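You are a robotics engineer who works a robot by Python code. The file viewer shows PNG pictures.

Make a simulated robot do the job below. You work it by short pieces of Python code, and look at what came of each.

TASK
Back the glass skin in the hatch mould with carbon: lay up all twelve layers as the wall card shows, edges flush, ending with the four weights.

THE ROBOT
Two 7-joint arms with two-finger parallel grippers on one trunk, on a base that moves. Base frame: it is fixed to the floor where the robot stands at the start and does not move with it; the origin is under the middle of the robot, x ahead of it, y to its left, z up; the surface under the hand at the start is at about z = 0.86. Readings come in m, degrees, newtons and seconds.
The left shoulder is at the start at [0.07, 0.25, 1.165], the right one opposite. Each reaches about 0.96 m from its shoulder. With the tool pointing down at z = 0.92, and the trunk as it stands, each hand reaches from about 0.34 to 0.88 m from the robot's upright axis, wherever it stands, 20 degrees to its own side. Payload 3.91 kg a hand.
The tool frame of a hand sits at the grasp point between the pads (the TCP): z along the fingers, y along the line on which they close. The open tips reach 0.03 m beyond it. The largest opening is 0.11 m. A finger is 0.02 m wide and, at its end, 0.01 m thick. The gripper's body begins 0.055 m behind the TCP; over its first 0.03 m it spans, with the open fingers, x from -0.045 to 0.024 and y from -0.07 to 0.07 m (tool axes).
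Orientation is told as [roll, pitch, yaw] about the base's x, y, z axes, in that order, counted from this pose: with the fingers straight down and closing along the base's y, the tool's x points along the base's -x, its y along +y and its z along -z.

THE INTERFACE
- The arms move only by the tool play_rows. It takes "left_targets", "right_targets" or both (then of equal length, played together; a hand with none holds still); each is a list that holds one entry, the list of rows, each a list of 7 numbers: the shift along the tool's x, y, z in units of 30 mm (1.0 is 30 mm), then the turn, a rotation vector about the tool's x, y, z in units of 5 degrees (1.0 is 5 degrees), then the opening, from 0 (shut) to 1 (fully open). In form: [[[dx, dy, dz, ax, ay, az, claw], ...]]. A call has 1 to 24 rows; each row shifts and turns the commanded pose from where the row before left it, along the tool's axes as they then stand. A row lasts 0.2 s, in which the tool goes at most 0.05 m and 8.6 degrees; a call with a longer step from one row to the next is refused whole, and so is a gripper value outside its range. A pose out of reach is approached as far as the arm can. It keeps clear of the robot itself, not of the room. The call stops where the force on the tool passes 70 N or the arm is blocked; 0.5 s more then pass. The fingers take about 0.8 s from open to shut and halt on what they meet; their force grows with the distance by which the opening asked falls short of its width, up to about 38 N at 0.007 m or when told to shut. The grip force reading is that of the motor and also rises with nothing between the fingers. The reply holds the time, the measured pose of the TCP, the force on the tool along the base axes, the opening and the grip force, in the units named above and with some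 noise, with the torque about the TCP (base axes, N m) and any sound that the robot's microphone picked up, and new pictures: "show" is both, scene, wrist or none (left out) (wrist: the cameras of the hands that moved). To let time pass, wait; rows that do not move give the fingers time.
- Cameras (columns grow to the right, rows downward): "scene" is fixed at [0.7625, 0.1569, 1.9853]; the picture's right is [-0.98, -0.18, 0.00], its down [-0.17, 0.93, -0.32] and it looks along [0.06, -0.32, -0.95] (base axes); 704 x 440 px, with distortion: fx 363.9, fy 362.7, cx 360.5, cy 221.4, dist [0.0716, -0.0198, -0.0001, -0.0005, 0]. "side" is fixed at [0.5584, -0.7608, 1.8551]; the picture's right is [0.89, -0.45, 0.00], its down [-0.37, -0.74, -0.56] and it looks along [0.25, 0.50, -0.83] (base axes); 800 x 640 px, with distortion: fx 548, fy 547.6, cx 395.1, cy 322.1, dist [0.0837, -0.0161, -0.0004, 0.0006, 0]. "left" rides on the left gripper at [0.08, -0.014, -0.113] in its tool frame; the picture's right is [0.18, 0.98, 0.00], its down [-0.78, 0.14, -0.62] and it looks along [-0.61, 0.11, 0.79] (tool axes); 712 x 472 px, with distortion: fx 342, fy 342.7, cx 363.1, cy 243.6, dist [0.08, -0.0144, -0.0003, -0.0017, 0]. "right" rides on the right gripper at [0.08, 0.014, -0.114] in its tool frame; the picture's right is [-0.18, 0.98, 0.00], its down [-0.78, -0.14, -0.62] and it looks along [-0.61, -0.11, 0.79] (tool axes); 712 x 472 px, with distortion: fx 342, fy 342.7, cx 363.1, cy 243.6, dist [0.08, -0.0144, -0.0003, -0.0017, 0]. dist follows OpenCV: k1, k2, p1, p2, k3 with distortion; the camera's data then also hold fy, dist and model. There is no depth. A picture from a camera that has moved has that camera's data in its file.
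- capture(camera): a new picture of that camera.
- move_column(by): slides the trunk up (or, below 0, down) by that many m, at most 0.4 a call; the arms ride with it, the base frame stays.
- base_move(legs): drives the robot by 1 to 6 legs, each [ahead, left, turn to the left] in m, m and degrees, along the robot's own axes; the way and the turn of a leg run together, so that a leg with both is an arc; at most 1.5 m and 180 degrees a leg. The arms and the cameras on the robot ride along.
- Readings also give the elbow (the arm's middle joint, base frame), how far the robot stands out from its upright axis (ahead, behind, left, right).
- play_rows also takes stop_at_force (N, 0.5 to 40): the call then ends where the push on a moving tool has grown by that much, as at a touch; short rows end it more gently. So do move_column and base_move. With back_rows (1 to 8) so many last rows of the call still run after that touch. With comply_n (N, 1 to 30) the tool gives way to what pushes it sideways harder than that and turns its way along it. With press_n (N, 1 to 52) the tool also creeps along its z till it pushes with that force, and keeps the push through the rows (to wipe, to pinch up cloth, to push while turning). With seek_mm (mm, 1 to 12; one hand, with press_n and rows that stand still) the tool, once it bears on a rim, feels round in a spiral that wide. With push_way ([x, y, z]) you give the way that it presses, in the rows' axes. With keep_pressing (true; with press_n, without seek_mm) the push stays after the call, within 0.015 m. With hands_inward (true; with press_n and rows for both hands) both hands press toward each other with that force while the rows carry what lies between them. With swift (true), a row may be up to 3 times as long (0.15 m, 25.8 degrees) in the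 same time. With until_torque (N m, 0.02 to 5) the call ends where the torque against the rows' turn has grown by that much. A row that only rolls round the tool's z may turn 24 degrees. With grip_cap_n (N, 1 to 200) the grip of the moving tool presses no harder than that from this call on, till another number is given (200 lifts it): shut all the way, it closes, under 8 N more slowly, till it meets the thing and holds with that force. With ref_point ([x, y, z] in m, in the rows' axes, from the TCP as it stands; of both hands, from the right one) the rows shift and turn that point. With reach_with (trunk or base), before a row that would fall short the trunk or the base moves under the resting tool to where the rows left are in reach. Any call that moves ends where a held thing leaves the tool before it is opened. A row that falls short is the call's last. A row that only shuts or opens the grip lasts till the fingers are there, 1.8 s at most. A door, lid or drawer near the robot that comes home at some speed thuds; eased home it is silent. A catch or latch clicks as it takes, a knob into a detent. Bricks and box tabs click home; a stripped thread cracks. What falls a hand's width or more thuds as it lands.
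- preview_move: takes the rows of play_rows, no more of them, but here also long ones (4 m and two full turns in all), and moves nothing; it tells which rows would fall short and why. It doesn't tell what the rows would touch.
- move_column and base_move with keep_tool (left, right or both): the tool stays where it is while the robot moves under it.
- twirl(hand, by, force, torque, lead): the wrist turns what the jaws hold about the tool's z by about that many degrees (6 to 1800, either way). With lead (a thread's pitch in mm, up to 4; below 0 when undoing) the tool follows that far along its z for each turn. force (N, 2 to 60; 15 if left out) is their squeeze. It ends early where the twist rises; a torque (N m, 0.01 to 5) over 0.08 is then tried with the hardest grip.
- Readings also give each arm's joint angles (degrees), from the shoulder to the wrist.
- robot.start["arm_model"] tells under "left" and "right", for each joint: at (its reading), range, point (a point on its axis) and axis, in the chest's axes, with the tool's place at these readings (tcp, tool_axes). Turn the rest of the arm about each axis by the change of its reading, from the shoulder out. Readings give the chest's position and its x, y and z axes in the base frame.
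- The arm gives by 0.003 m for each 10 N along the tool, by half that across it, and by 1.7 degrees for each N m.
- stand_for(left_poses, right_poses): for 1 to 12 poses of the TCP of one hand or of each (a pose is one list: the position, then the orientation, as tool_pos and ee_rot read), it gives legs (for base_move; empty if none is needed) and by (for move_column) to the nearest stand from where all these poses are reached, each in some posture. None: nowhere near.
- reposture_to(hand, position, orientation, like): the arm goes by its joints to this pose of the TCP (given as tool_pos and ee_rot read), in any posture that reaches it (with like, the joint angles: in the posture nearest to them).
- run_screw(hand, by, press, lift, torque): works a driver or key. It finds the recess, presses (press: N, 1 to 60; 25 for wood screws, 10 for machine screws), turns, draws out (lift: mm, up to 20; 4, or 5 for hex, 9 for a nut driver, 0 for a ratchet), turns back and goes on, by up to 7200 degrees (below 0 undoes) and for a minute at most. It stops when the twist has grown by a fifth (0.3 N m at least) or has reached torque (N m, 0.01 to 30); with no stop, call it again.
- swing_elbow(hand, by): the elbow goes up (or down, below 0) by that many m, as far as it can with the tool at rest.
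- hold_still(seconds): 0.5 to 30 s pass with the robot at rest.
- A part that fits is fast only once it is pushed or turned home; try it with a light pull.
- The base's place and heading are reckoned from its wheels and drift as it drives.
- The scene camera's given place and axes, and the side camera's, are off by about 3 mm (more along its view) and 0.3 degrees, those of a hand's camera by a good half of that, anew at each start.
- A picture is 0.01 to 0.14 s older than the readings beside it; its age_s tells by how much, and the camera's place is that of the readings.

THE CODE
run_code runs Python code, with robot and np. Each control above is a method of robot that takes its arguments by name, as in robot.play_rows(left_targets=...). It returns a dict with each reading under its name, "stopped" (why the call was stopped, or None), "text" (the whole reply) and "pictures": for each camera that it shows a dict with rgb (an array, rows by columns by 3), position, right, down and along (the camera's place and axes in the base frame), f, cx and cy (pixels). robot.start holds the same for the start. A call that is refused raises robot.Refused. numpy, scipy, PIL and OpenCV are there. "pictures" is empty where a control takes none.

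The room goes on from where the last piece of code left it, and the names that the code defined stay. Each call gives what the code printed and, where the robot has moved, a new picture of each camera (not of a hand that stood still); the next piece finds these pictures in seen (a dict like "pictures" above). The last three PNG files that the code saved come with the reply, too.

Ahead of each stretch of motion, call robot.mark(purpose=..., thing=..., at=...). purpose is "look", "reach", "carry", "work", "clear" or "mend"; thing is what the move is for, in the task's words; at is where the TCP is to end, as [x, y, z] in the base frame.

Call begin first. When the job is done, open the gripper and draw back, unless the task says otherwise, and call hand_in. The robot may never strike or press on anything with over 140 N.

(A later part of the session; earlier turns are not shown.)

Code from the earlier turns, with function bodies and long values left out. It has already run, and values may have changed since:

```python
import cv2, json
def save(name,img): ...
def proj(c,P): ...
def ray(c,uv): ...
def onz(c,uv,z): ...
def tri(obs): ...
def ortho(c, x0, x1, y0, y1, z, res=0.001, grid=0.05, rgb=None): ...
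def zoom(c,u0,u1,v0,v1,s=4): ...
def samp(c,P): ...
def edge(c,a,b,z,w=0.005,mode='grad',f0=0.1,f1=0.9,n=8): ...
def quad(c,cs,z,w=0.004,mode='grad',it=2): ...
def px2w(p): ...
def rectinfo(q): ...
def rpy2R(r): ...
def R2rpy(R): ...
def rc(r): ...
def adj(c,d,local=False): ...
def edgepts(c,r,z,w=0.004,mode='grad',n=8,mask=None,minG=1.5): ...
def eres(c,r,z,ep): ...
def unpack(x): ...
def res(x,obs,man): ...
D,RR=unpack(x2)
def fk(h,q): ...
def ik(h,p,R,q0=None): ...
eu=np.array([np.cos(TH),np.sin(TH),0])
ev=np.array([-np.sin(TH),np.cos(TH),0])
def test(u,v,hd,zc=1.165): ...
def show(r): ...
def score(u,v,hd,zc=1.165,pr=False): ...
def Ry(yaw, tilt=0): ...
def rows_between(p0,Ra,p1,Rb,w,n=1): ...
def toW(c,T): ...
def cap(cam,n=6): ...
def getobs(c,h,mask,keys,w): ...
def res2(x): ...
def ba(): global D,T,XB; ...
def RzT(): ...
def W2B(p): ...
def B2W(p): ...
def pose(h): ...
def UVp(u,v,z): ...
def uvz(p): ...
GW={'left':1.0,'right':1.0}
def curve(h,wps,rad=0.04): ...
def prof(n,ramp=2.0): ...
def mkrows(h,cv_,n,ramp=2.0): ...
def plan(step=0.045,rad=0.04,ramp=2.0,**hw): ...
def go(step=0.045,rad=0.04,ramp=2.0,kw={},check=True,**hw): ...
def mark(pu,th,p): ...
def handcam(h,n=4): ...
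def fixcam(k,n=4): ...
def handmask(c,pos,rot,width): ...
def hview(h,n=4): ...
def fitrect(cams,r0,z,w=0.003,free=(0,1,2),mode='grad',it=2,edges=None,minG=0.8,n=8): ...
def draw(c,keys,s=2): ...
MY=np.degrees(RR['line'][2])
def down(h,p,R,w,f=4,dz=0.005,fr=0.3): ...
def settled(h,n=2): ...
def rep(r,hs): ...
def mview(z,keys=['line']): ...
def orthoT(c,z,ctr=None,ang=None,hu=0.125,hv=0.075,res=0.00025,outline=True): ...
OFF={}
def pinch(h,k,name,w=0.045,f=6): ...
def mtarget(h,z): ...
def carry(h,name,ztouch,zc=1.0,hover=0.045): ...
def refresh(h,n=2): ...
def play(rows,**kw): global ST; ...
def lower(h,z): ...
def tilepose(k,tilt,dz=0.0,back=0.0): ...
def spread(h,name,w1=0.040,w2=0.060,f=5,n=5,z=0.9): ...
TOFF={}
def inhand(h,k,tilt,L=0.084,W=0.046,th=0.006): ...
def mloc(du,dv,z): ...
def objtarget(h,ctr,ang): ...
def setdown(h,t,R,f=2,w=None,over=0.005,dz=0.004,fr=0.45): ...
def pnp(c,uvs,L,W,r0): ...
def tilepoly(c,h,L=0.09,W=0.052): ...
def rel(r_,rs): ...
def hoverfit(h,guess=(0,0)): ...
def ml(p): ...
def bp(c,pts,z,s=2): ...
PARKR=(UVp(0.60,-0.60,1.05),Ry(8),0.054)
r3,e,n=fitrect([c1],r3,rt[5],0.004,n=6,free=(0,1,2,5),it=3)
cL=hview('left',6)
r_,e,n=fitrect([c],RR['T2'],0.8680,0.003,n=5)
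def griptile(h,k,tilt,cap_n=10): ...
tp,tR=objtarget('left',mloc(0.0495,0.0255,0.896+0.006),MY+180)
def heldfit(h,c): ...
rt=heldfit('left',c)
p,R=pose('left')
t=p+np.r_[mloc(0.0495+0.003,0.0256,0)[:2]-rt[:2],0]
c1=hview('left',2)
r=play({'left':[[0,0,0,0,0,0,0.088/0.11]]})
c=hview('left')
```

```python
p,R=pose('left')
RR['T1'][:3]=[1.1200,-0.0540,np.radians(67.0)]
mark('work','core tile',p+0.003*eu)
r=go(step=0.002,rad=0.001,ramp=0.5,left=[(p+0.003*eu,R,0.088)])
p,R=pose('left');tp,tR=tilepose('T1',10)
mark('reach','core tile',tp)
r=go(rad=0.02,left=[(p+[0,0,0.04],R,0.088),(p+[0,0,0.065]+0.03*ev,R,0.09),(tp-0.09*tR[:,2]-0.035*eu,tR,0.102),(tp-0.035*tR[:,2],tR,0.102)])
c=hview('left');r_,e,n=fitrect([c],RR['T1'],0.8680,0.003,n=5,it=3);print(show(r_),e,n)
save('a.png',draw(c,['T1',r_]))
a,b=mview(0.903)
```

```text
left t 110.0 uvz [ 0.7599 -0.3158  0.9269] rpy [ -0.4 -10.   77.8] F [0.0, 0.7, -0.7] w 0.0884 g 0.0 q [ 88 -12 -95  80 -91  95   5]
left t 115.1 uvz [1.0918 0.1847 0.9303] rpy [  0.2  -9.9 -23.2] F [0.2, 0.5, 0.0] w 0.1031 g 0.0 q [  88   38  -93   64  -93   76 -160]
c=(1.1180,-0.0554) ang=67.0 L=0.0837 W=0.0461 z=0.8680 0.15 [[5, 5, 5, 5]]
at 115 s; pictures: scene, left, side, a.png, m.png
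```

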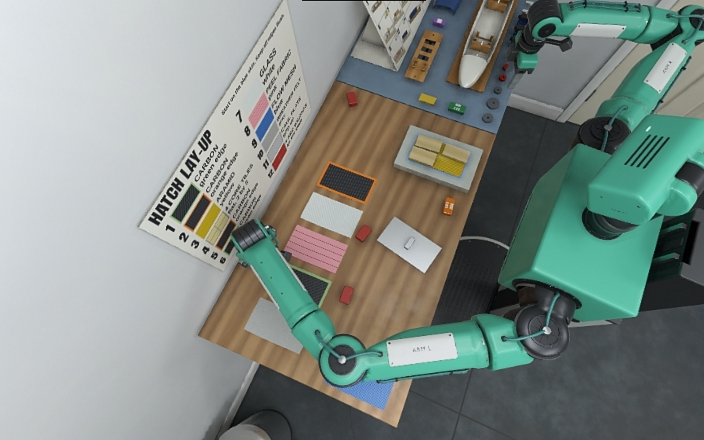

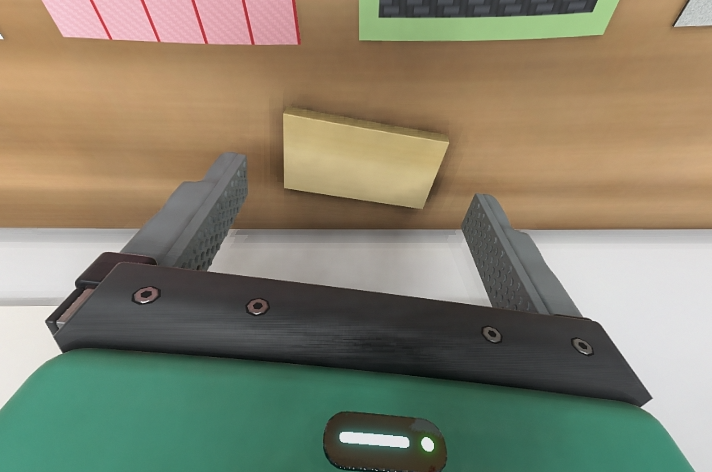

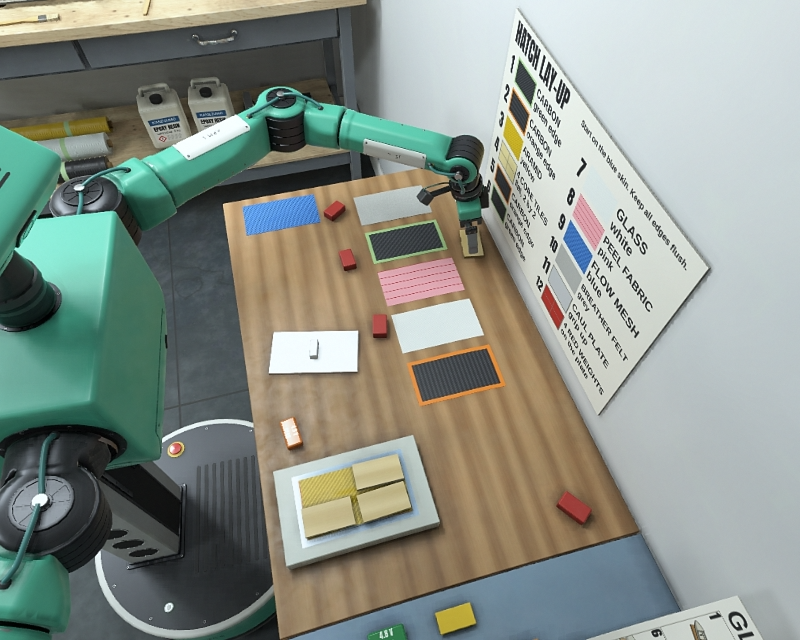

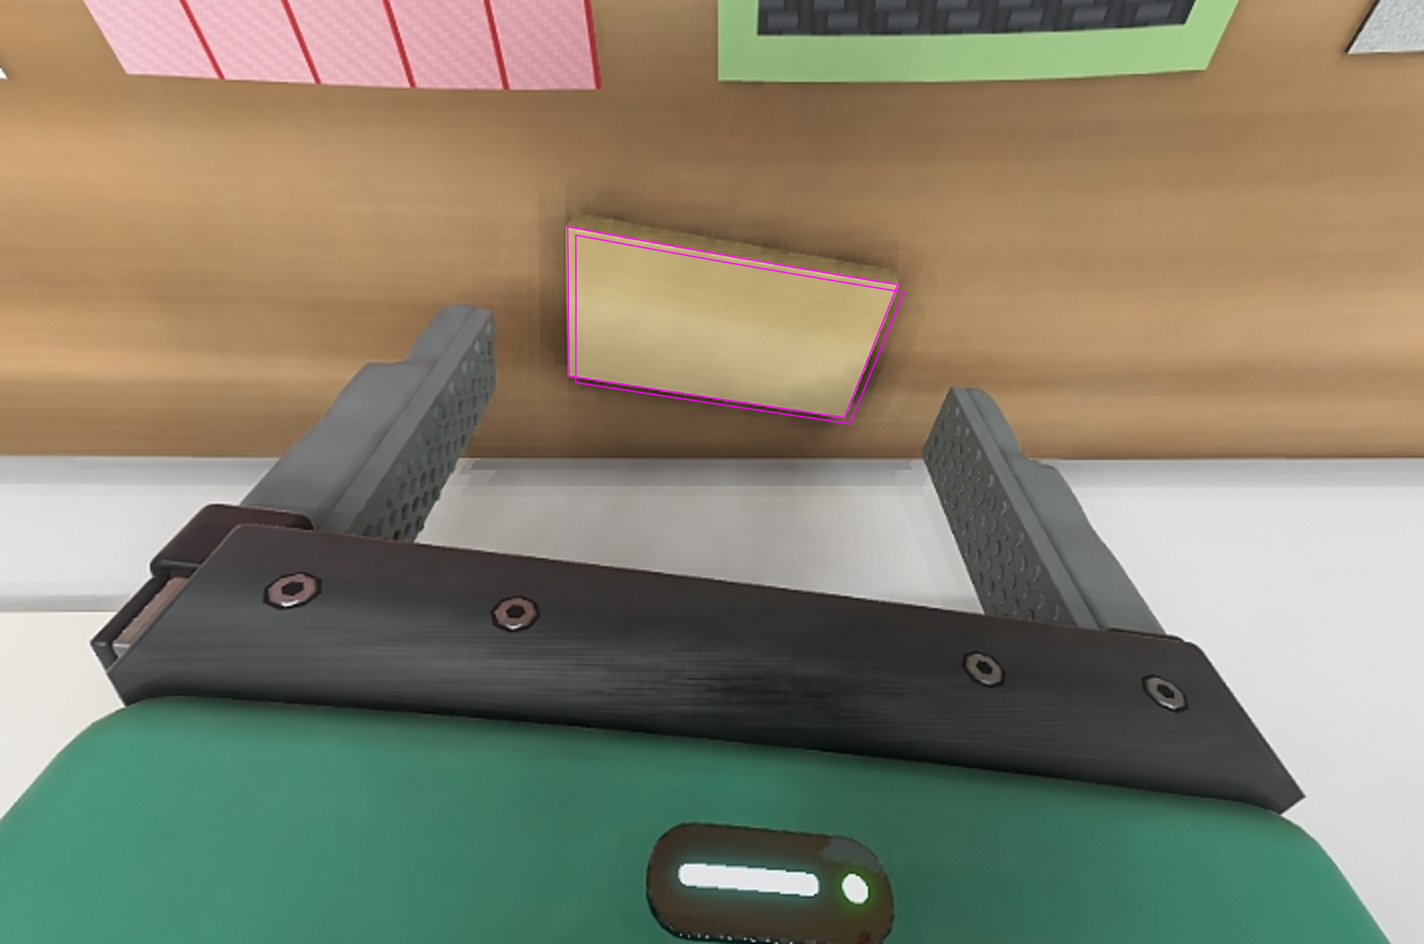

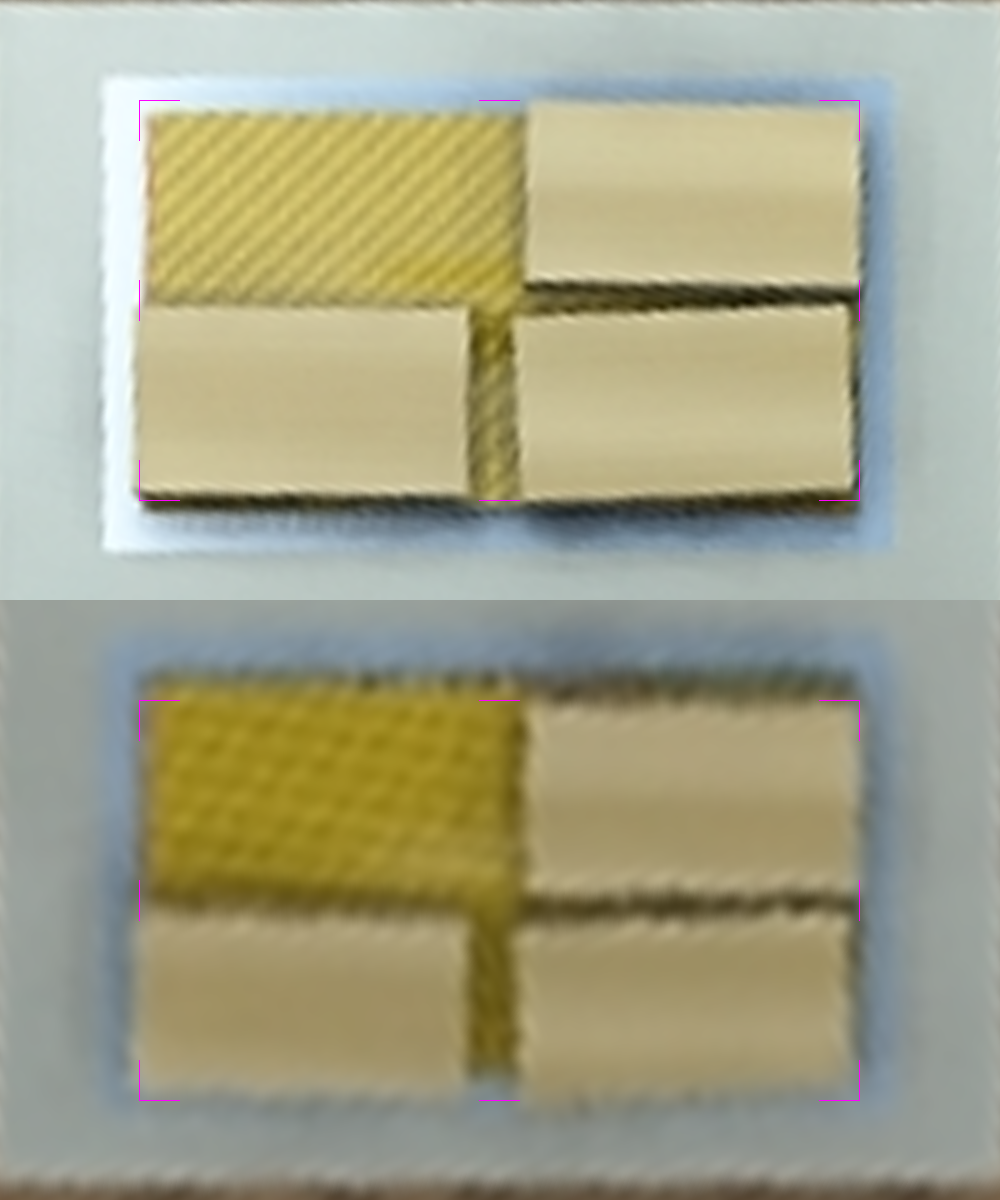

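```python
def griptile(h,k,tilt,cap_n=10):
    tp,tR=tilepose(k,tilt);p0,_=pose(h);w=GW[h]*0.11
    rows=mkrows(h,curve(h,[(tp+[0,0,0.012],tR,w),(tp-[0,0,0.005],tR,w)],0.004),max(3,int((p0[2]-tp[2]+0.005)/0.005)),0.5)
    r=play({h:rows},stop_at_force=2)
    if not r['stopped']: print('no touch');return r
    r=play({h:[[0,0,0,0,0,0,0]]},grip_cap_n=cap_n)
    p,R=pose(h);print('tcp-plan',np.round(p-tp,4));return r
RR['T1'][:3]=r_[:3]
r=griptile('left','T1',10,9)
assert 0.080<r['left_width']<0.086
inhand('left','T1',10)
tp,tR=objtarget('left',mloc(-0.051+0.002,0.0255,0.896+0.006),MY+180);print(uvz(tp),R2rpy(tR))
p,R=pose('left');mark('carry','core tile',tp)
r=go(step=0.042,rad=0.03,left=[(p-0.045*R[:,2],R,0),(p+[0,0,0.085]-0.06*eu,R,0),(tp+[0,0,0.06],tR,0),(tp+[0,0,0.02],tR,0)])
c=hview('left',6);save('a.png',np.vstack([cv2.rotate(orthoT(c,z),cv2.ROTATE_90_CLOCKWISE) for z in(0.8908,0.903)]))
rt=heldfit('left',c)
```

```text
STOPPED stopped in row 8 (left hand): the force on the tool changed by as much as was asked; the c
left t 117.5 uvz [1.102  0.1825 0.8927] rpy [ -0.   -9.9 -22.6] F [-0.1, 0.3, -0.6] w 0.1032 g 0.0 q [  85   36  -93   61  -94   73 -161]
left t 119.3 uvz [1.1017 0.1826 0.8925] rpy [  0.1  -9.9 -22.6] F [0.6, 0.0, -0.4] w 0.0835 g 5.9 q [  85   36  -93   61  -94   73 -161]
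tcp-plan [ 0.0022 -0.0009 -0.0004]
in hand c=(1.1194,-0.0563) ang=67.3 L=0.0840 W=0.0460 z=0.8676 0.18 [[6, 6, 6, 6]]
in tool [-0.0001 -0.0003  0.0253] dyaw -0.07
[ 0.6586 -0.316   0.9269] [ 0.0909197  -9.90378594 78.22408416]
left t 123.7 uvz [ 0.6569 -0.3137  0.9482] rpy [ 0.2 -9.6 78.1] F [0.3, 0.0, -0.2] w 0.0835 g 6.1 q [ 89 -14 -93  93 -88  96  21]
held c=(0.5771,-0.4409) ang=-11.9 L=0.0838 W=0.0460 z=0.9231 0.23 [[6, 6, 6, 6]] [-0.0505  0.0281]
at 124 s; pictures: scene, left, side, g.png, a.png
```

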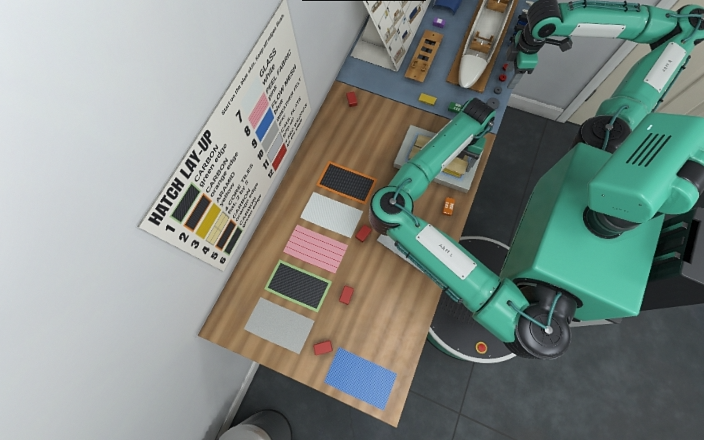

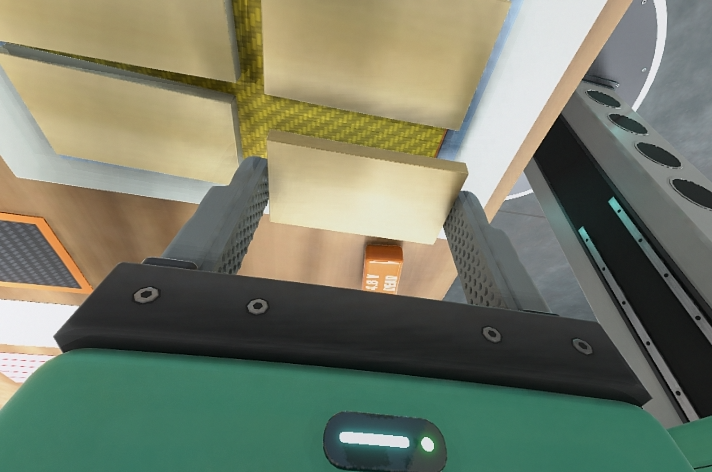

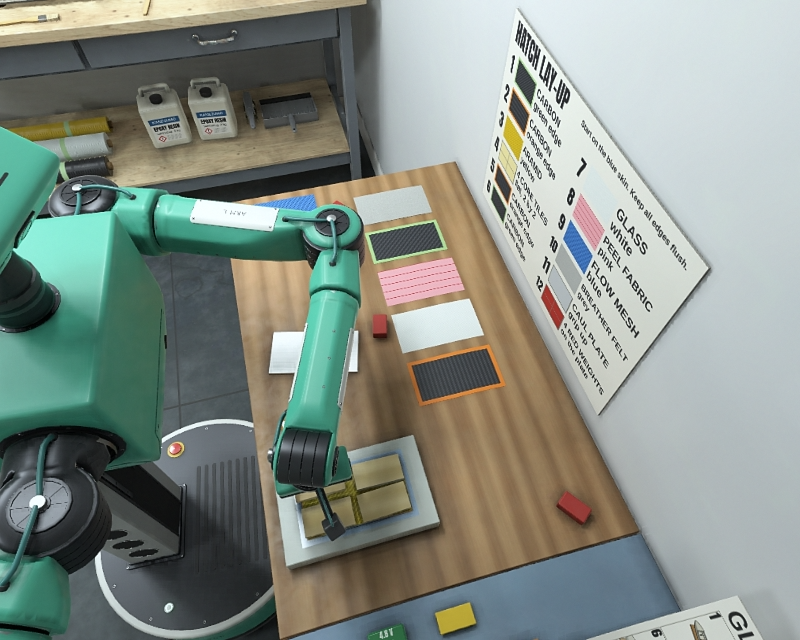

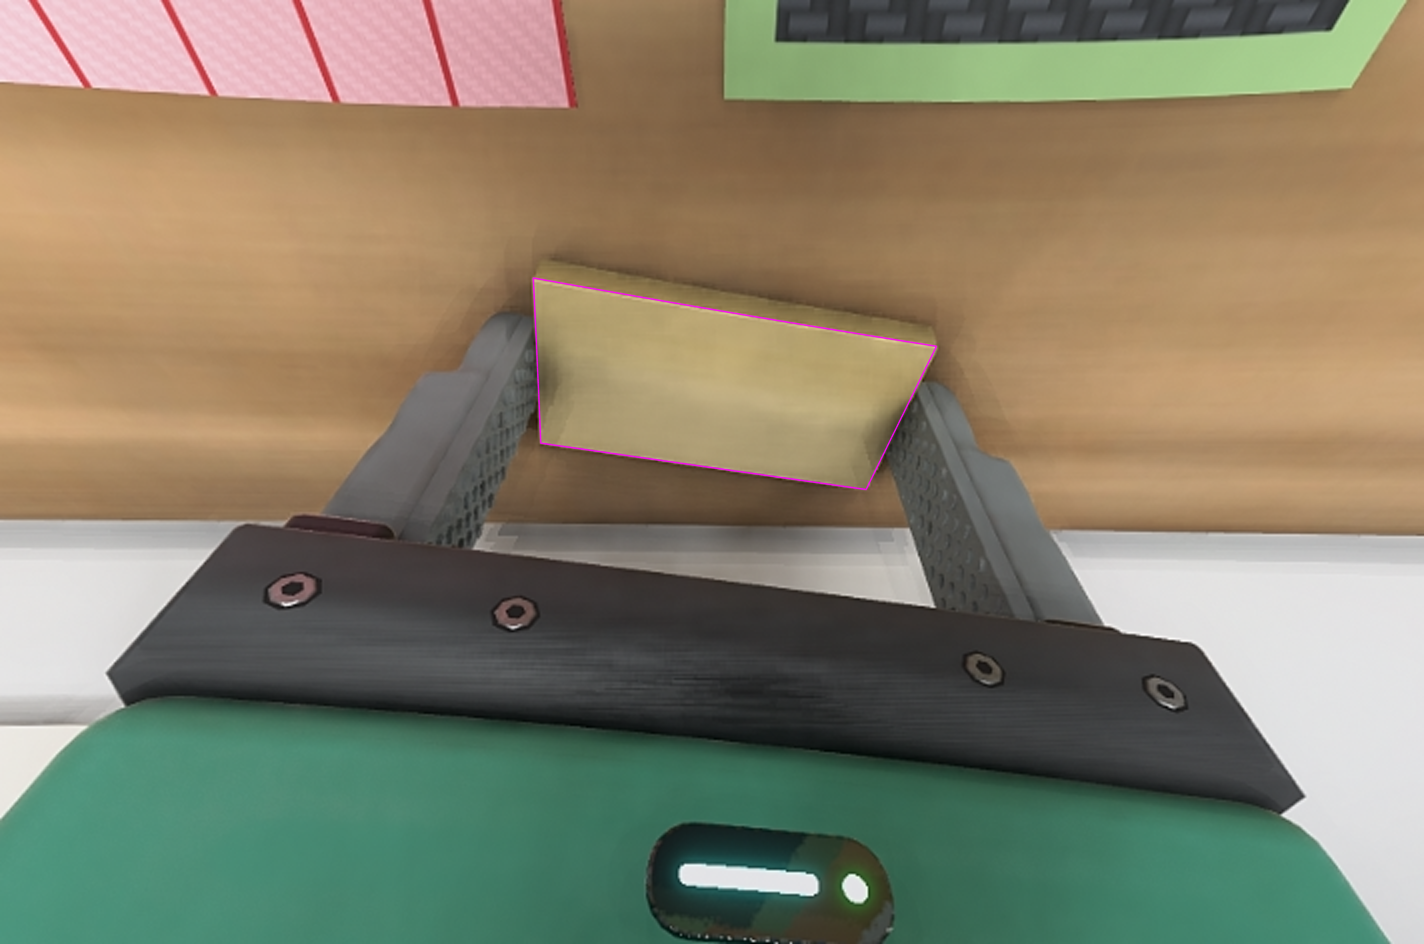

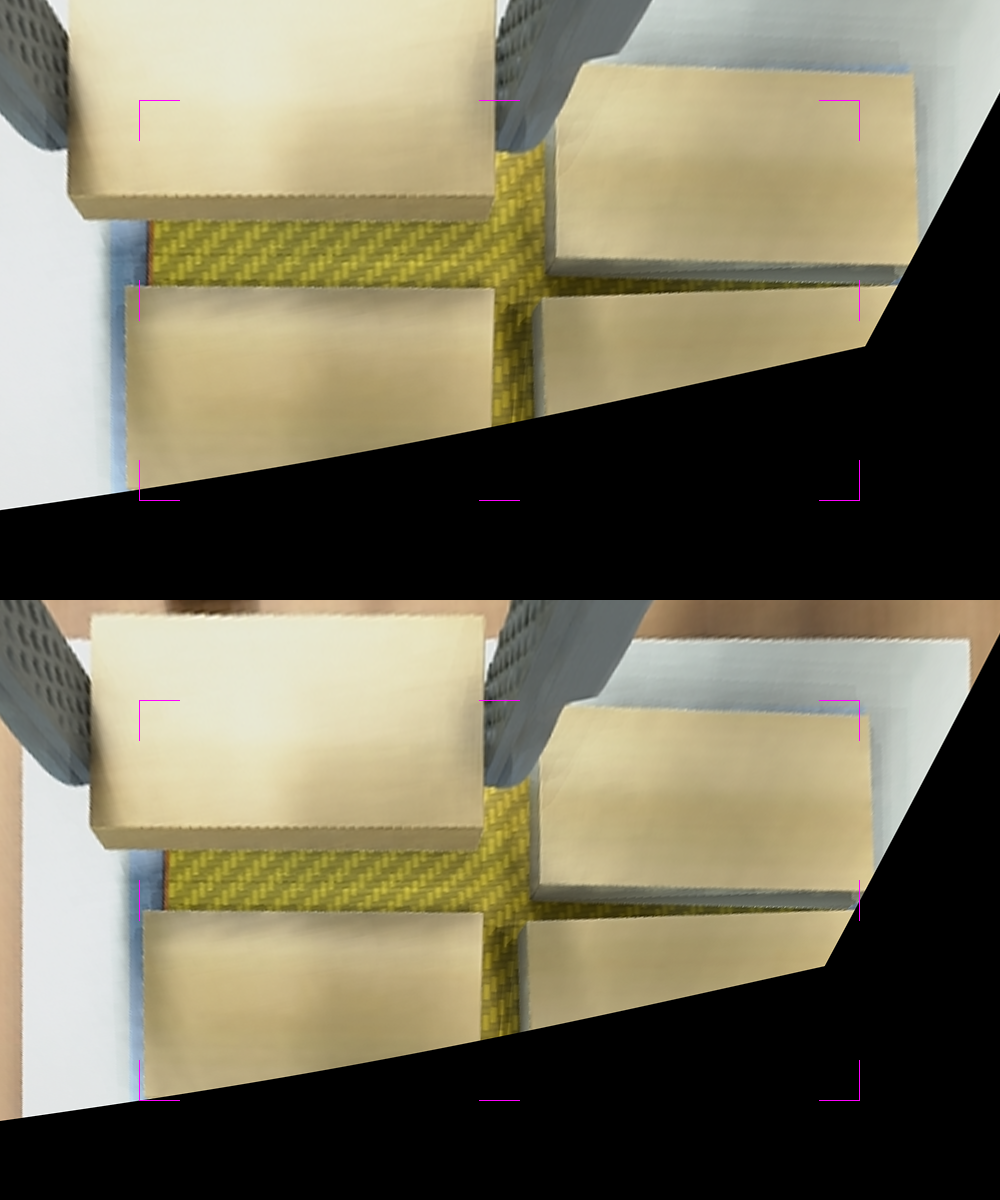

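```python
p,R=pose('left')
t=p+np.r_[mloc(-0.0475-0.0009,0.0238+0.001,0)[:2]-rt[:2],0];t[2]=0.9277
r=setdown('left',t,tR,over=0.0,f=1.5)
c1=hview('left',4);rt=heldfit('left',c1)
save('a.png',cv2.rotate(orthoT(c1,0.903),cv2.ROTATE_90_CLOCKWISE))
```

```text
left t 125.0 uvz [ 0.6595 -0.3167  0.9271] rpy [-0.2 -9.9 78.1] F [-0.8, 0.3, 0.9] w 0.0835 g 6.5 q [ 88 -14 -95  92 -89  95  20]
err [ 0.0005  0.0003 -0.0006]
held c=(0.5792,-0.4444) ang=-11.6 L=0.0838 W=0.0460 z=0.9021 0.08 [[6, 6, 6, 6]] [-0.0477  0.0251]
at 125 s; pictures: scene, left, side, a.png
```

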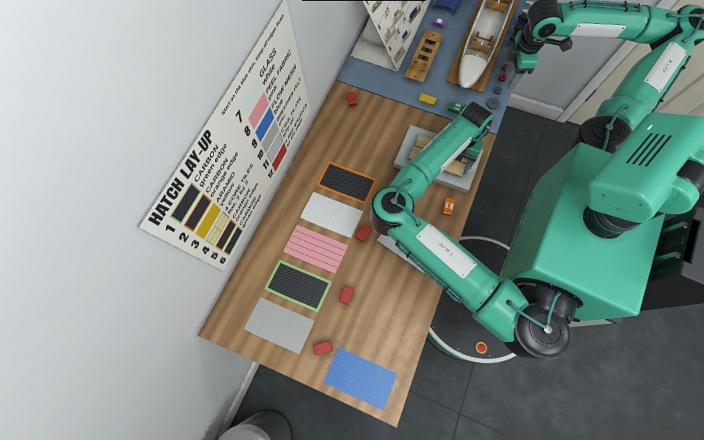

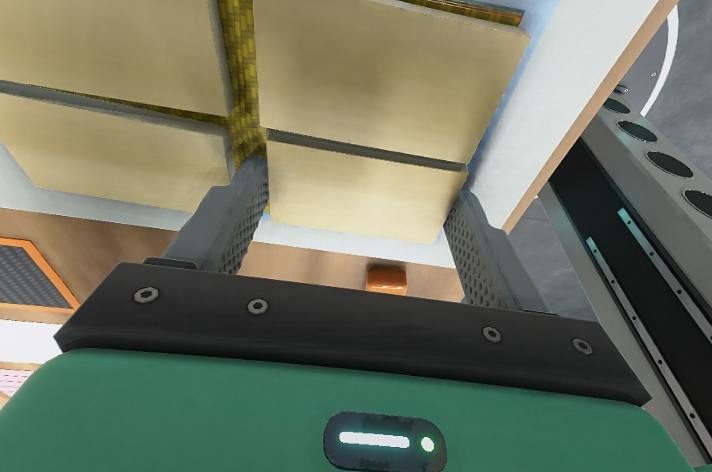

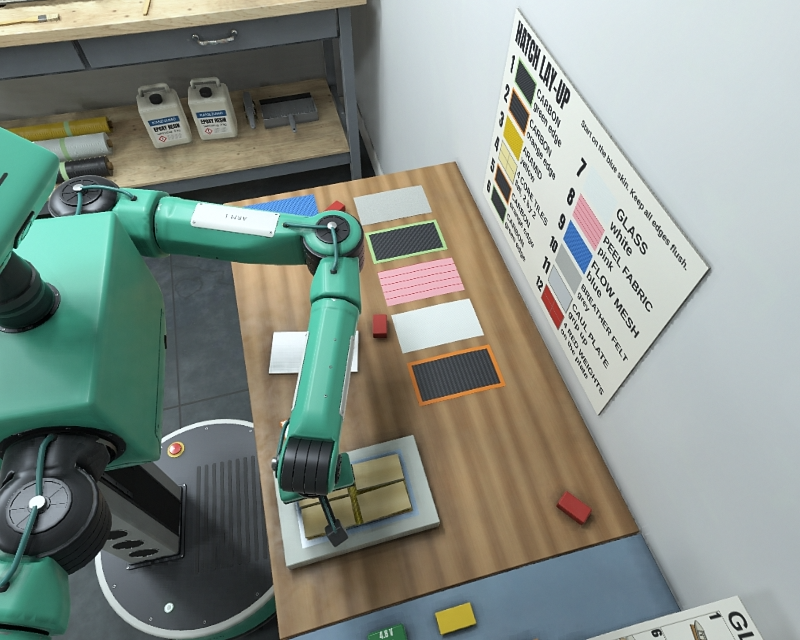

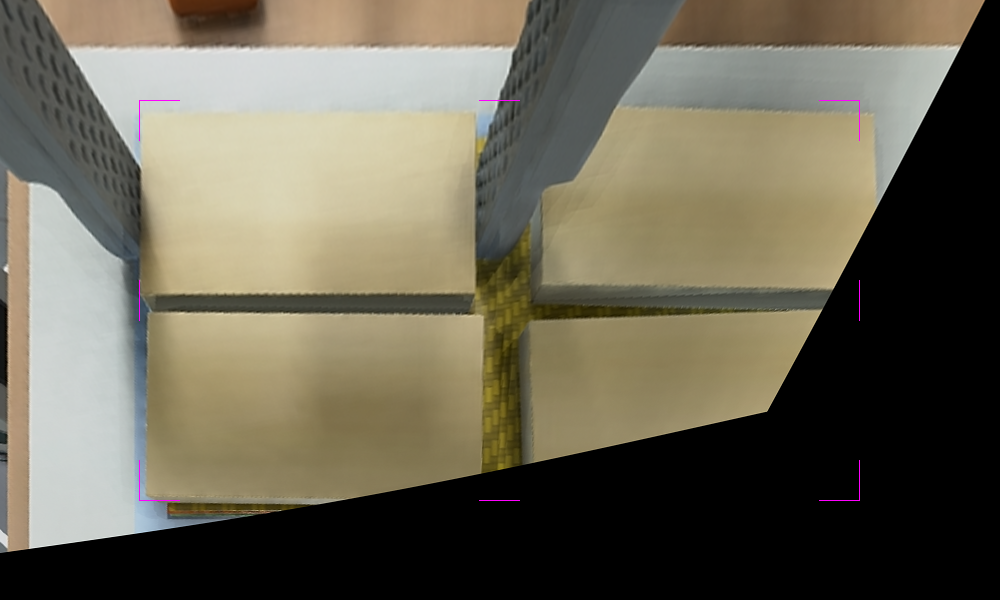

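```python
p,R=pose('left');mark('clear','core tile',p+[0,0,0.04])
r=play({'left':[[0,0,0,0,0,0,0.0875/0.11]]})
c=hview('left',2);save('a.png',cv2.rotate(orthoT(c,0.903),cv2.ROTATE_90_CLOCKWISE))
def toply(h,k,name,lift=0.05,w=0.045,zc=0.975,via=[]):
    p,R=pose(h);q=np.r_[RR[k][:2],0.8965];ya=np.degrees(RR[k][2]);mark('reach',name,q);w0=GW[h]*0.11
    d=q-p;d[2]=0;d/=np.linalg.norm(d)
    r=go(rad=0.022,**{h:[(p+[0,0,lift],R,w0),(p+[0,0,lift+0.012]+0.025*d,R,w0)]+via+[(np.r_[q[:2],zc]-0.02*d,Ry(ya),w),(q+[0,0,0.04],Ry(ya),w),(q,Ry(ya),w)]})
    c=hview(h);r_,e,n=fitrect([c],RR[k],RR[k][5],0.004);print('ply',show(r_),e,n,'vs',show(RR[k]),'tcp-ply',uvz(pose(h)[0][:2]-RR[k][:2]));return r
r=toply('left','orangeB','carbon ply with orange edge',lift=0.04)
a,b=mview(0.903)
```

```text
left t 125.9 uvz [ 0.6593 -0.3164  0.9274] rpy [-0.1 -9.9 78.1] F [0.0, 0.8, 0.1] w 0.0879 g 0.0 q [ 88 -14 -95  92 -89  95  20]
left t 129.9 uvz [ 0.9576 -0.1408  0.8972] rpy [  0.1  -0.1 -12.1] F [0.4, 1.0, -0.1] w 0.0456 g 0.0 q [  84   12  -92   74  -94   85 -114]
ply c=(0.9071,-0.3406) ang=-11.7 L=0.1801 W=0.0995 z=0.8628 0.08 [[0, 3, 0, 4]] vs c=(0.9070,-0.3411) ang=-12.1 L=0.1801 W=0.0995 z=0.8628 tcp-ply [-0.001   0.0009  0.    ]
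at 130 s; pictures: scene, left, side, a.png, m.png
```

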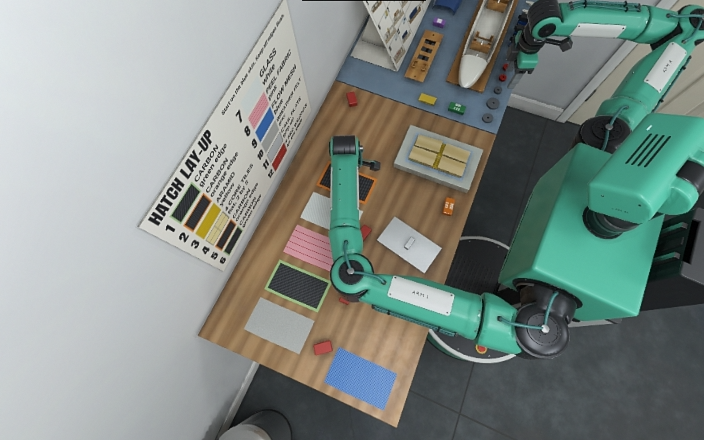

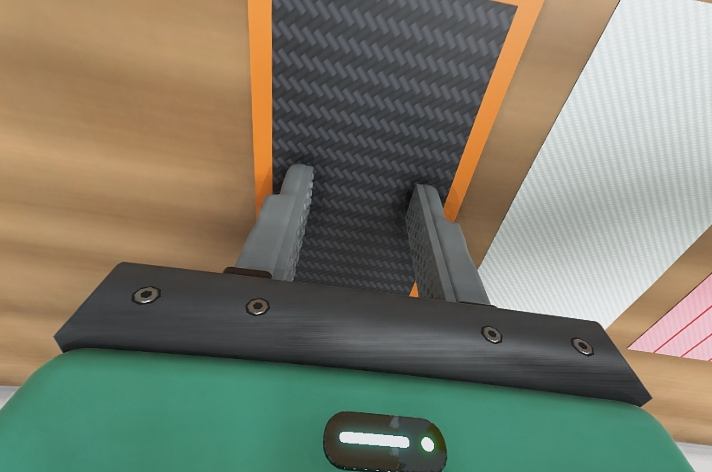

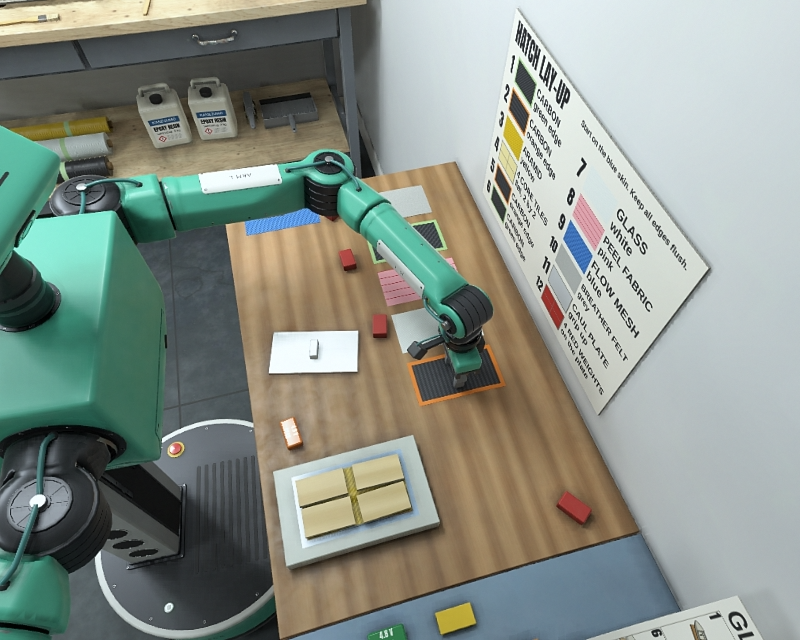

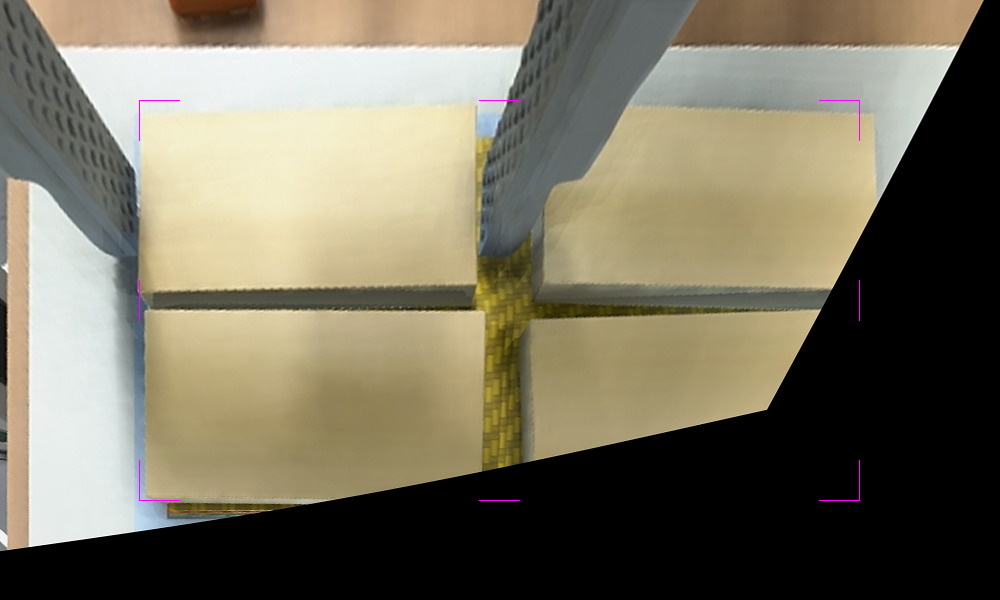

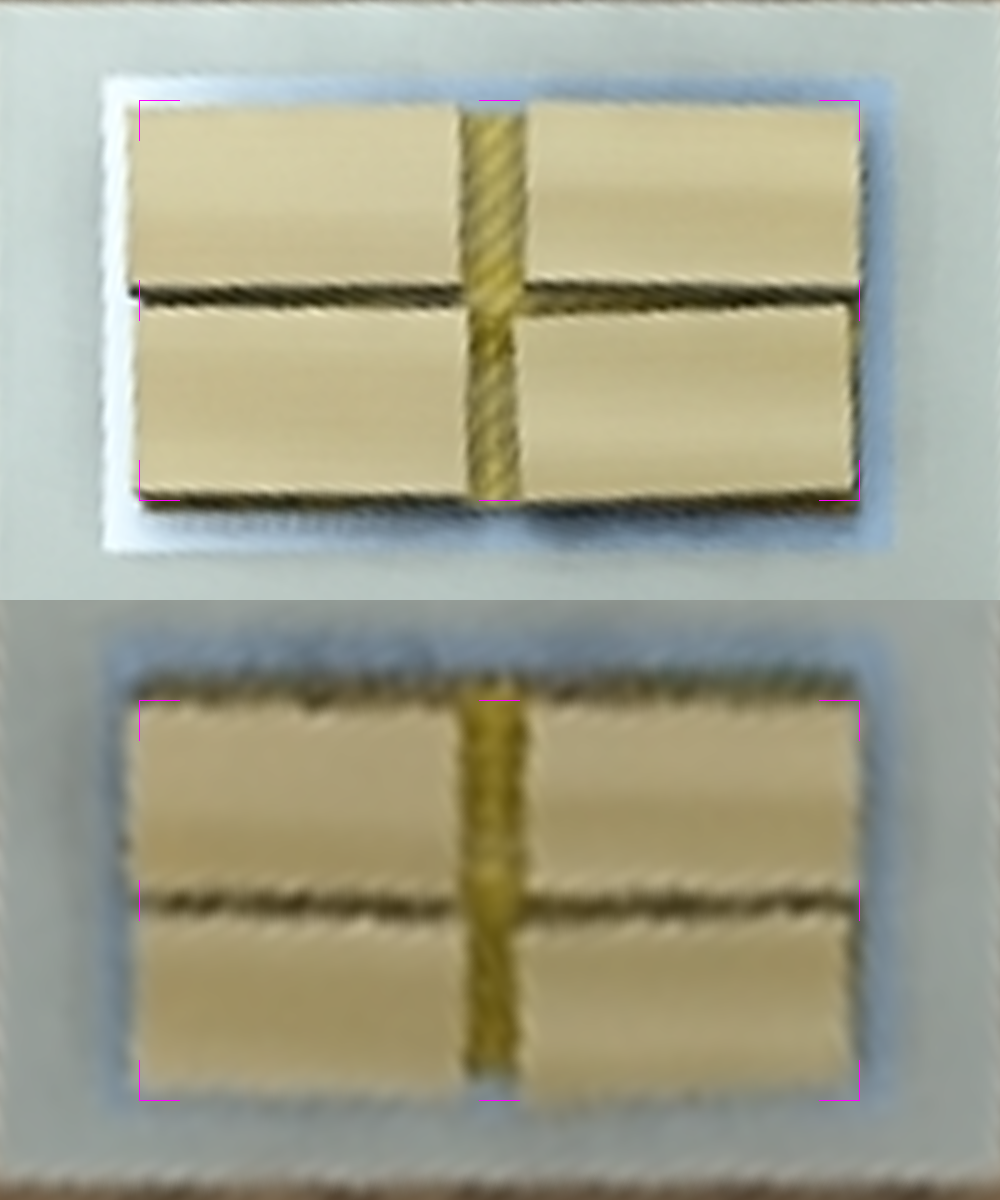

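```python
def pinch(h,k,name,f=6):
    p,R=pose(h);mark('work',name,np.r_[p[:2],0.893]);w=GW[h]
    r=play({h:[[0,0,0,0,0,0,w]]*5+[[0,0,0,0,0,0,0]]*2},press_n=f,grip_cap_n=200)
    p,R=pose(h);rr=RR[k];a=np.array([np.cos(rr[2]),np.sin(rr[2])]);b=np.array([-a[1],a[0]]);d=p[:2]-rr[:2]
    OFF[h]=(d@a,d@b,R2rpy(R)[2]-np.degrees(rr[2]));print('offset',np.round(OFF[h],4));return r
r=pinch('left','orangeB','carbon ply with orange edge')
save('a.png',cap('left',1)['rgb'])
assert 0.0015<r['left_width']<0.006
r=carry('left','carbon ply with orange edge',0.934,zc=1.015,hover=0.047);print(uvz(mtarget('left',0)[0]))
c=fixcam('side');save('b.png',zoom(c,260,460,400,590,5))
```

```text
left t 136.3 uvz [ 0.9586 -0.1426  0.8922] rpy [ -0.1  -0.3 -12.2] F [1.1, -0.9, 7.2] w 0.0053 g 6.8 q [  84   12  -93   74  -95   84 -114]
offset [ 0.     -0.0009 -0.1373]
left t 139.2 uvz [ 0.706  -0.3372  0.9792] rpy [  0.2   0.2 -12.2] F [0.4, -0.7, -1.4] w 0.0029 g 38.1 q [ 91 -11 -90  89 -89  90 -77]
[ 0.708  -0.3376  0.    ]
at 139 s; pictures: scene, left, side, a.png, b.png
```

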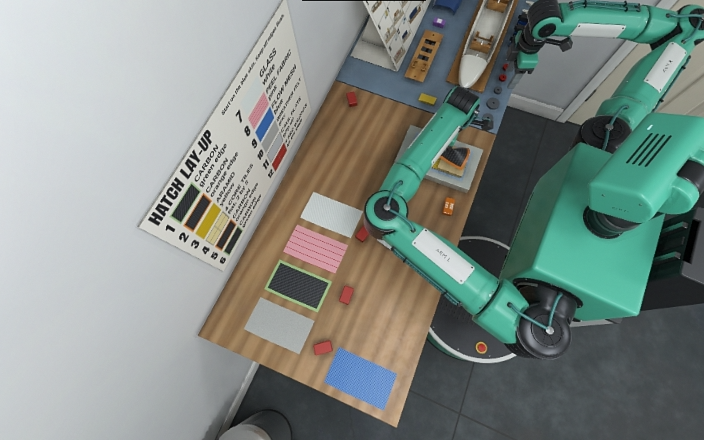

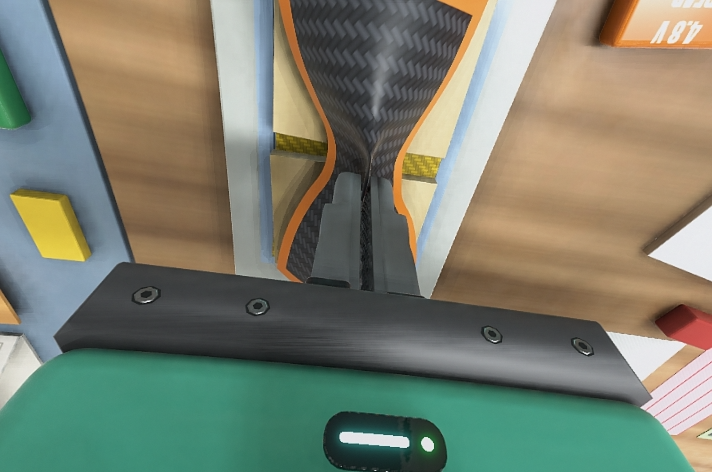

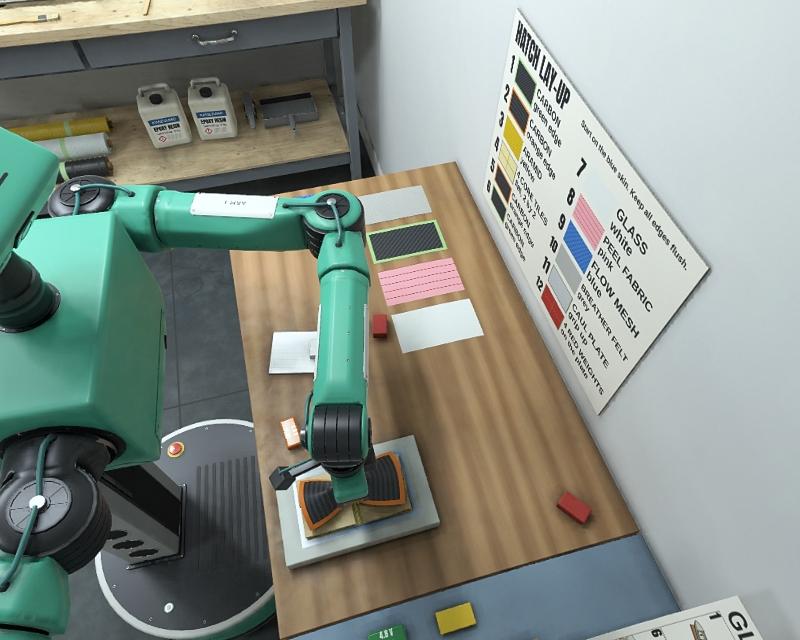

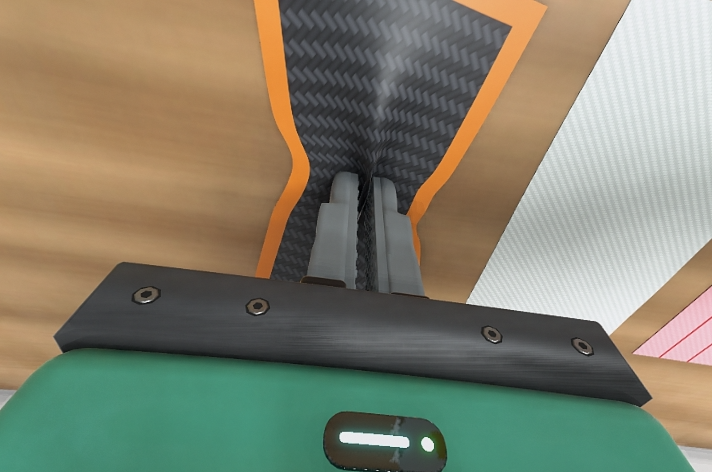

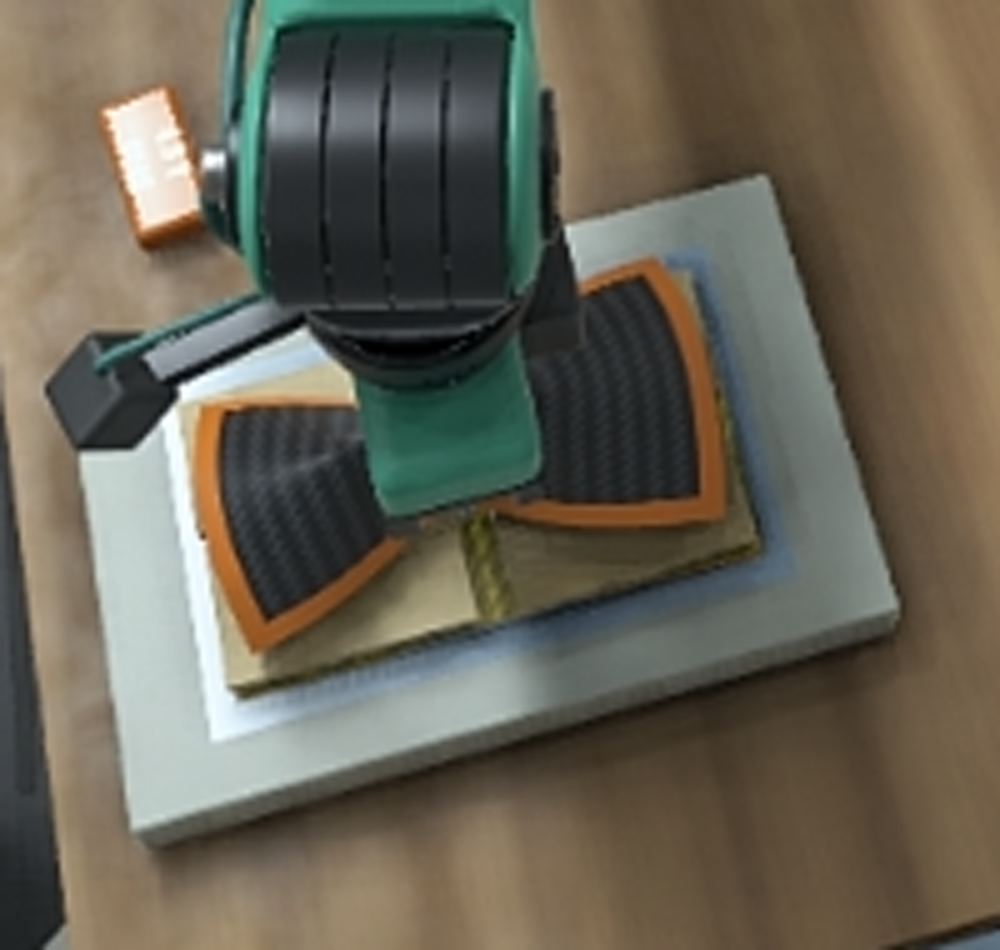

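```python
r=lower('left',0.9345)
c=fixcam('side');save('b.png',zoom(c,260,460,400,590,5))
c=hview('left');save('a.png',cv2.rotate(orthoT(c,0.904),cv2.ROTATE_90_CLOCKWISE))
```

```text
left t 141.0 uvz [ 0.7105 -0.3377  0.9353] rpy [ -0.1   0.2 -11.8] F [-0.4, 0.4, 1.5] w 0.0029 g 38.2 q [ 88 -11 -93  88 -92  87 -77]
err [ 0.0025 -0.0001  0.0008]
at 141 s; pictures: scene, left, side, b.png, a.png
```

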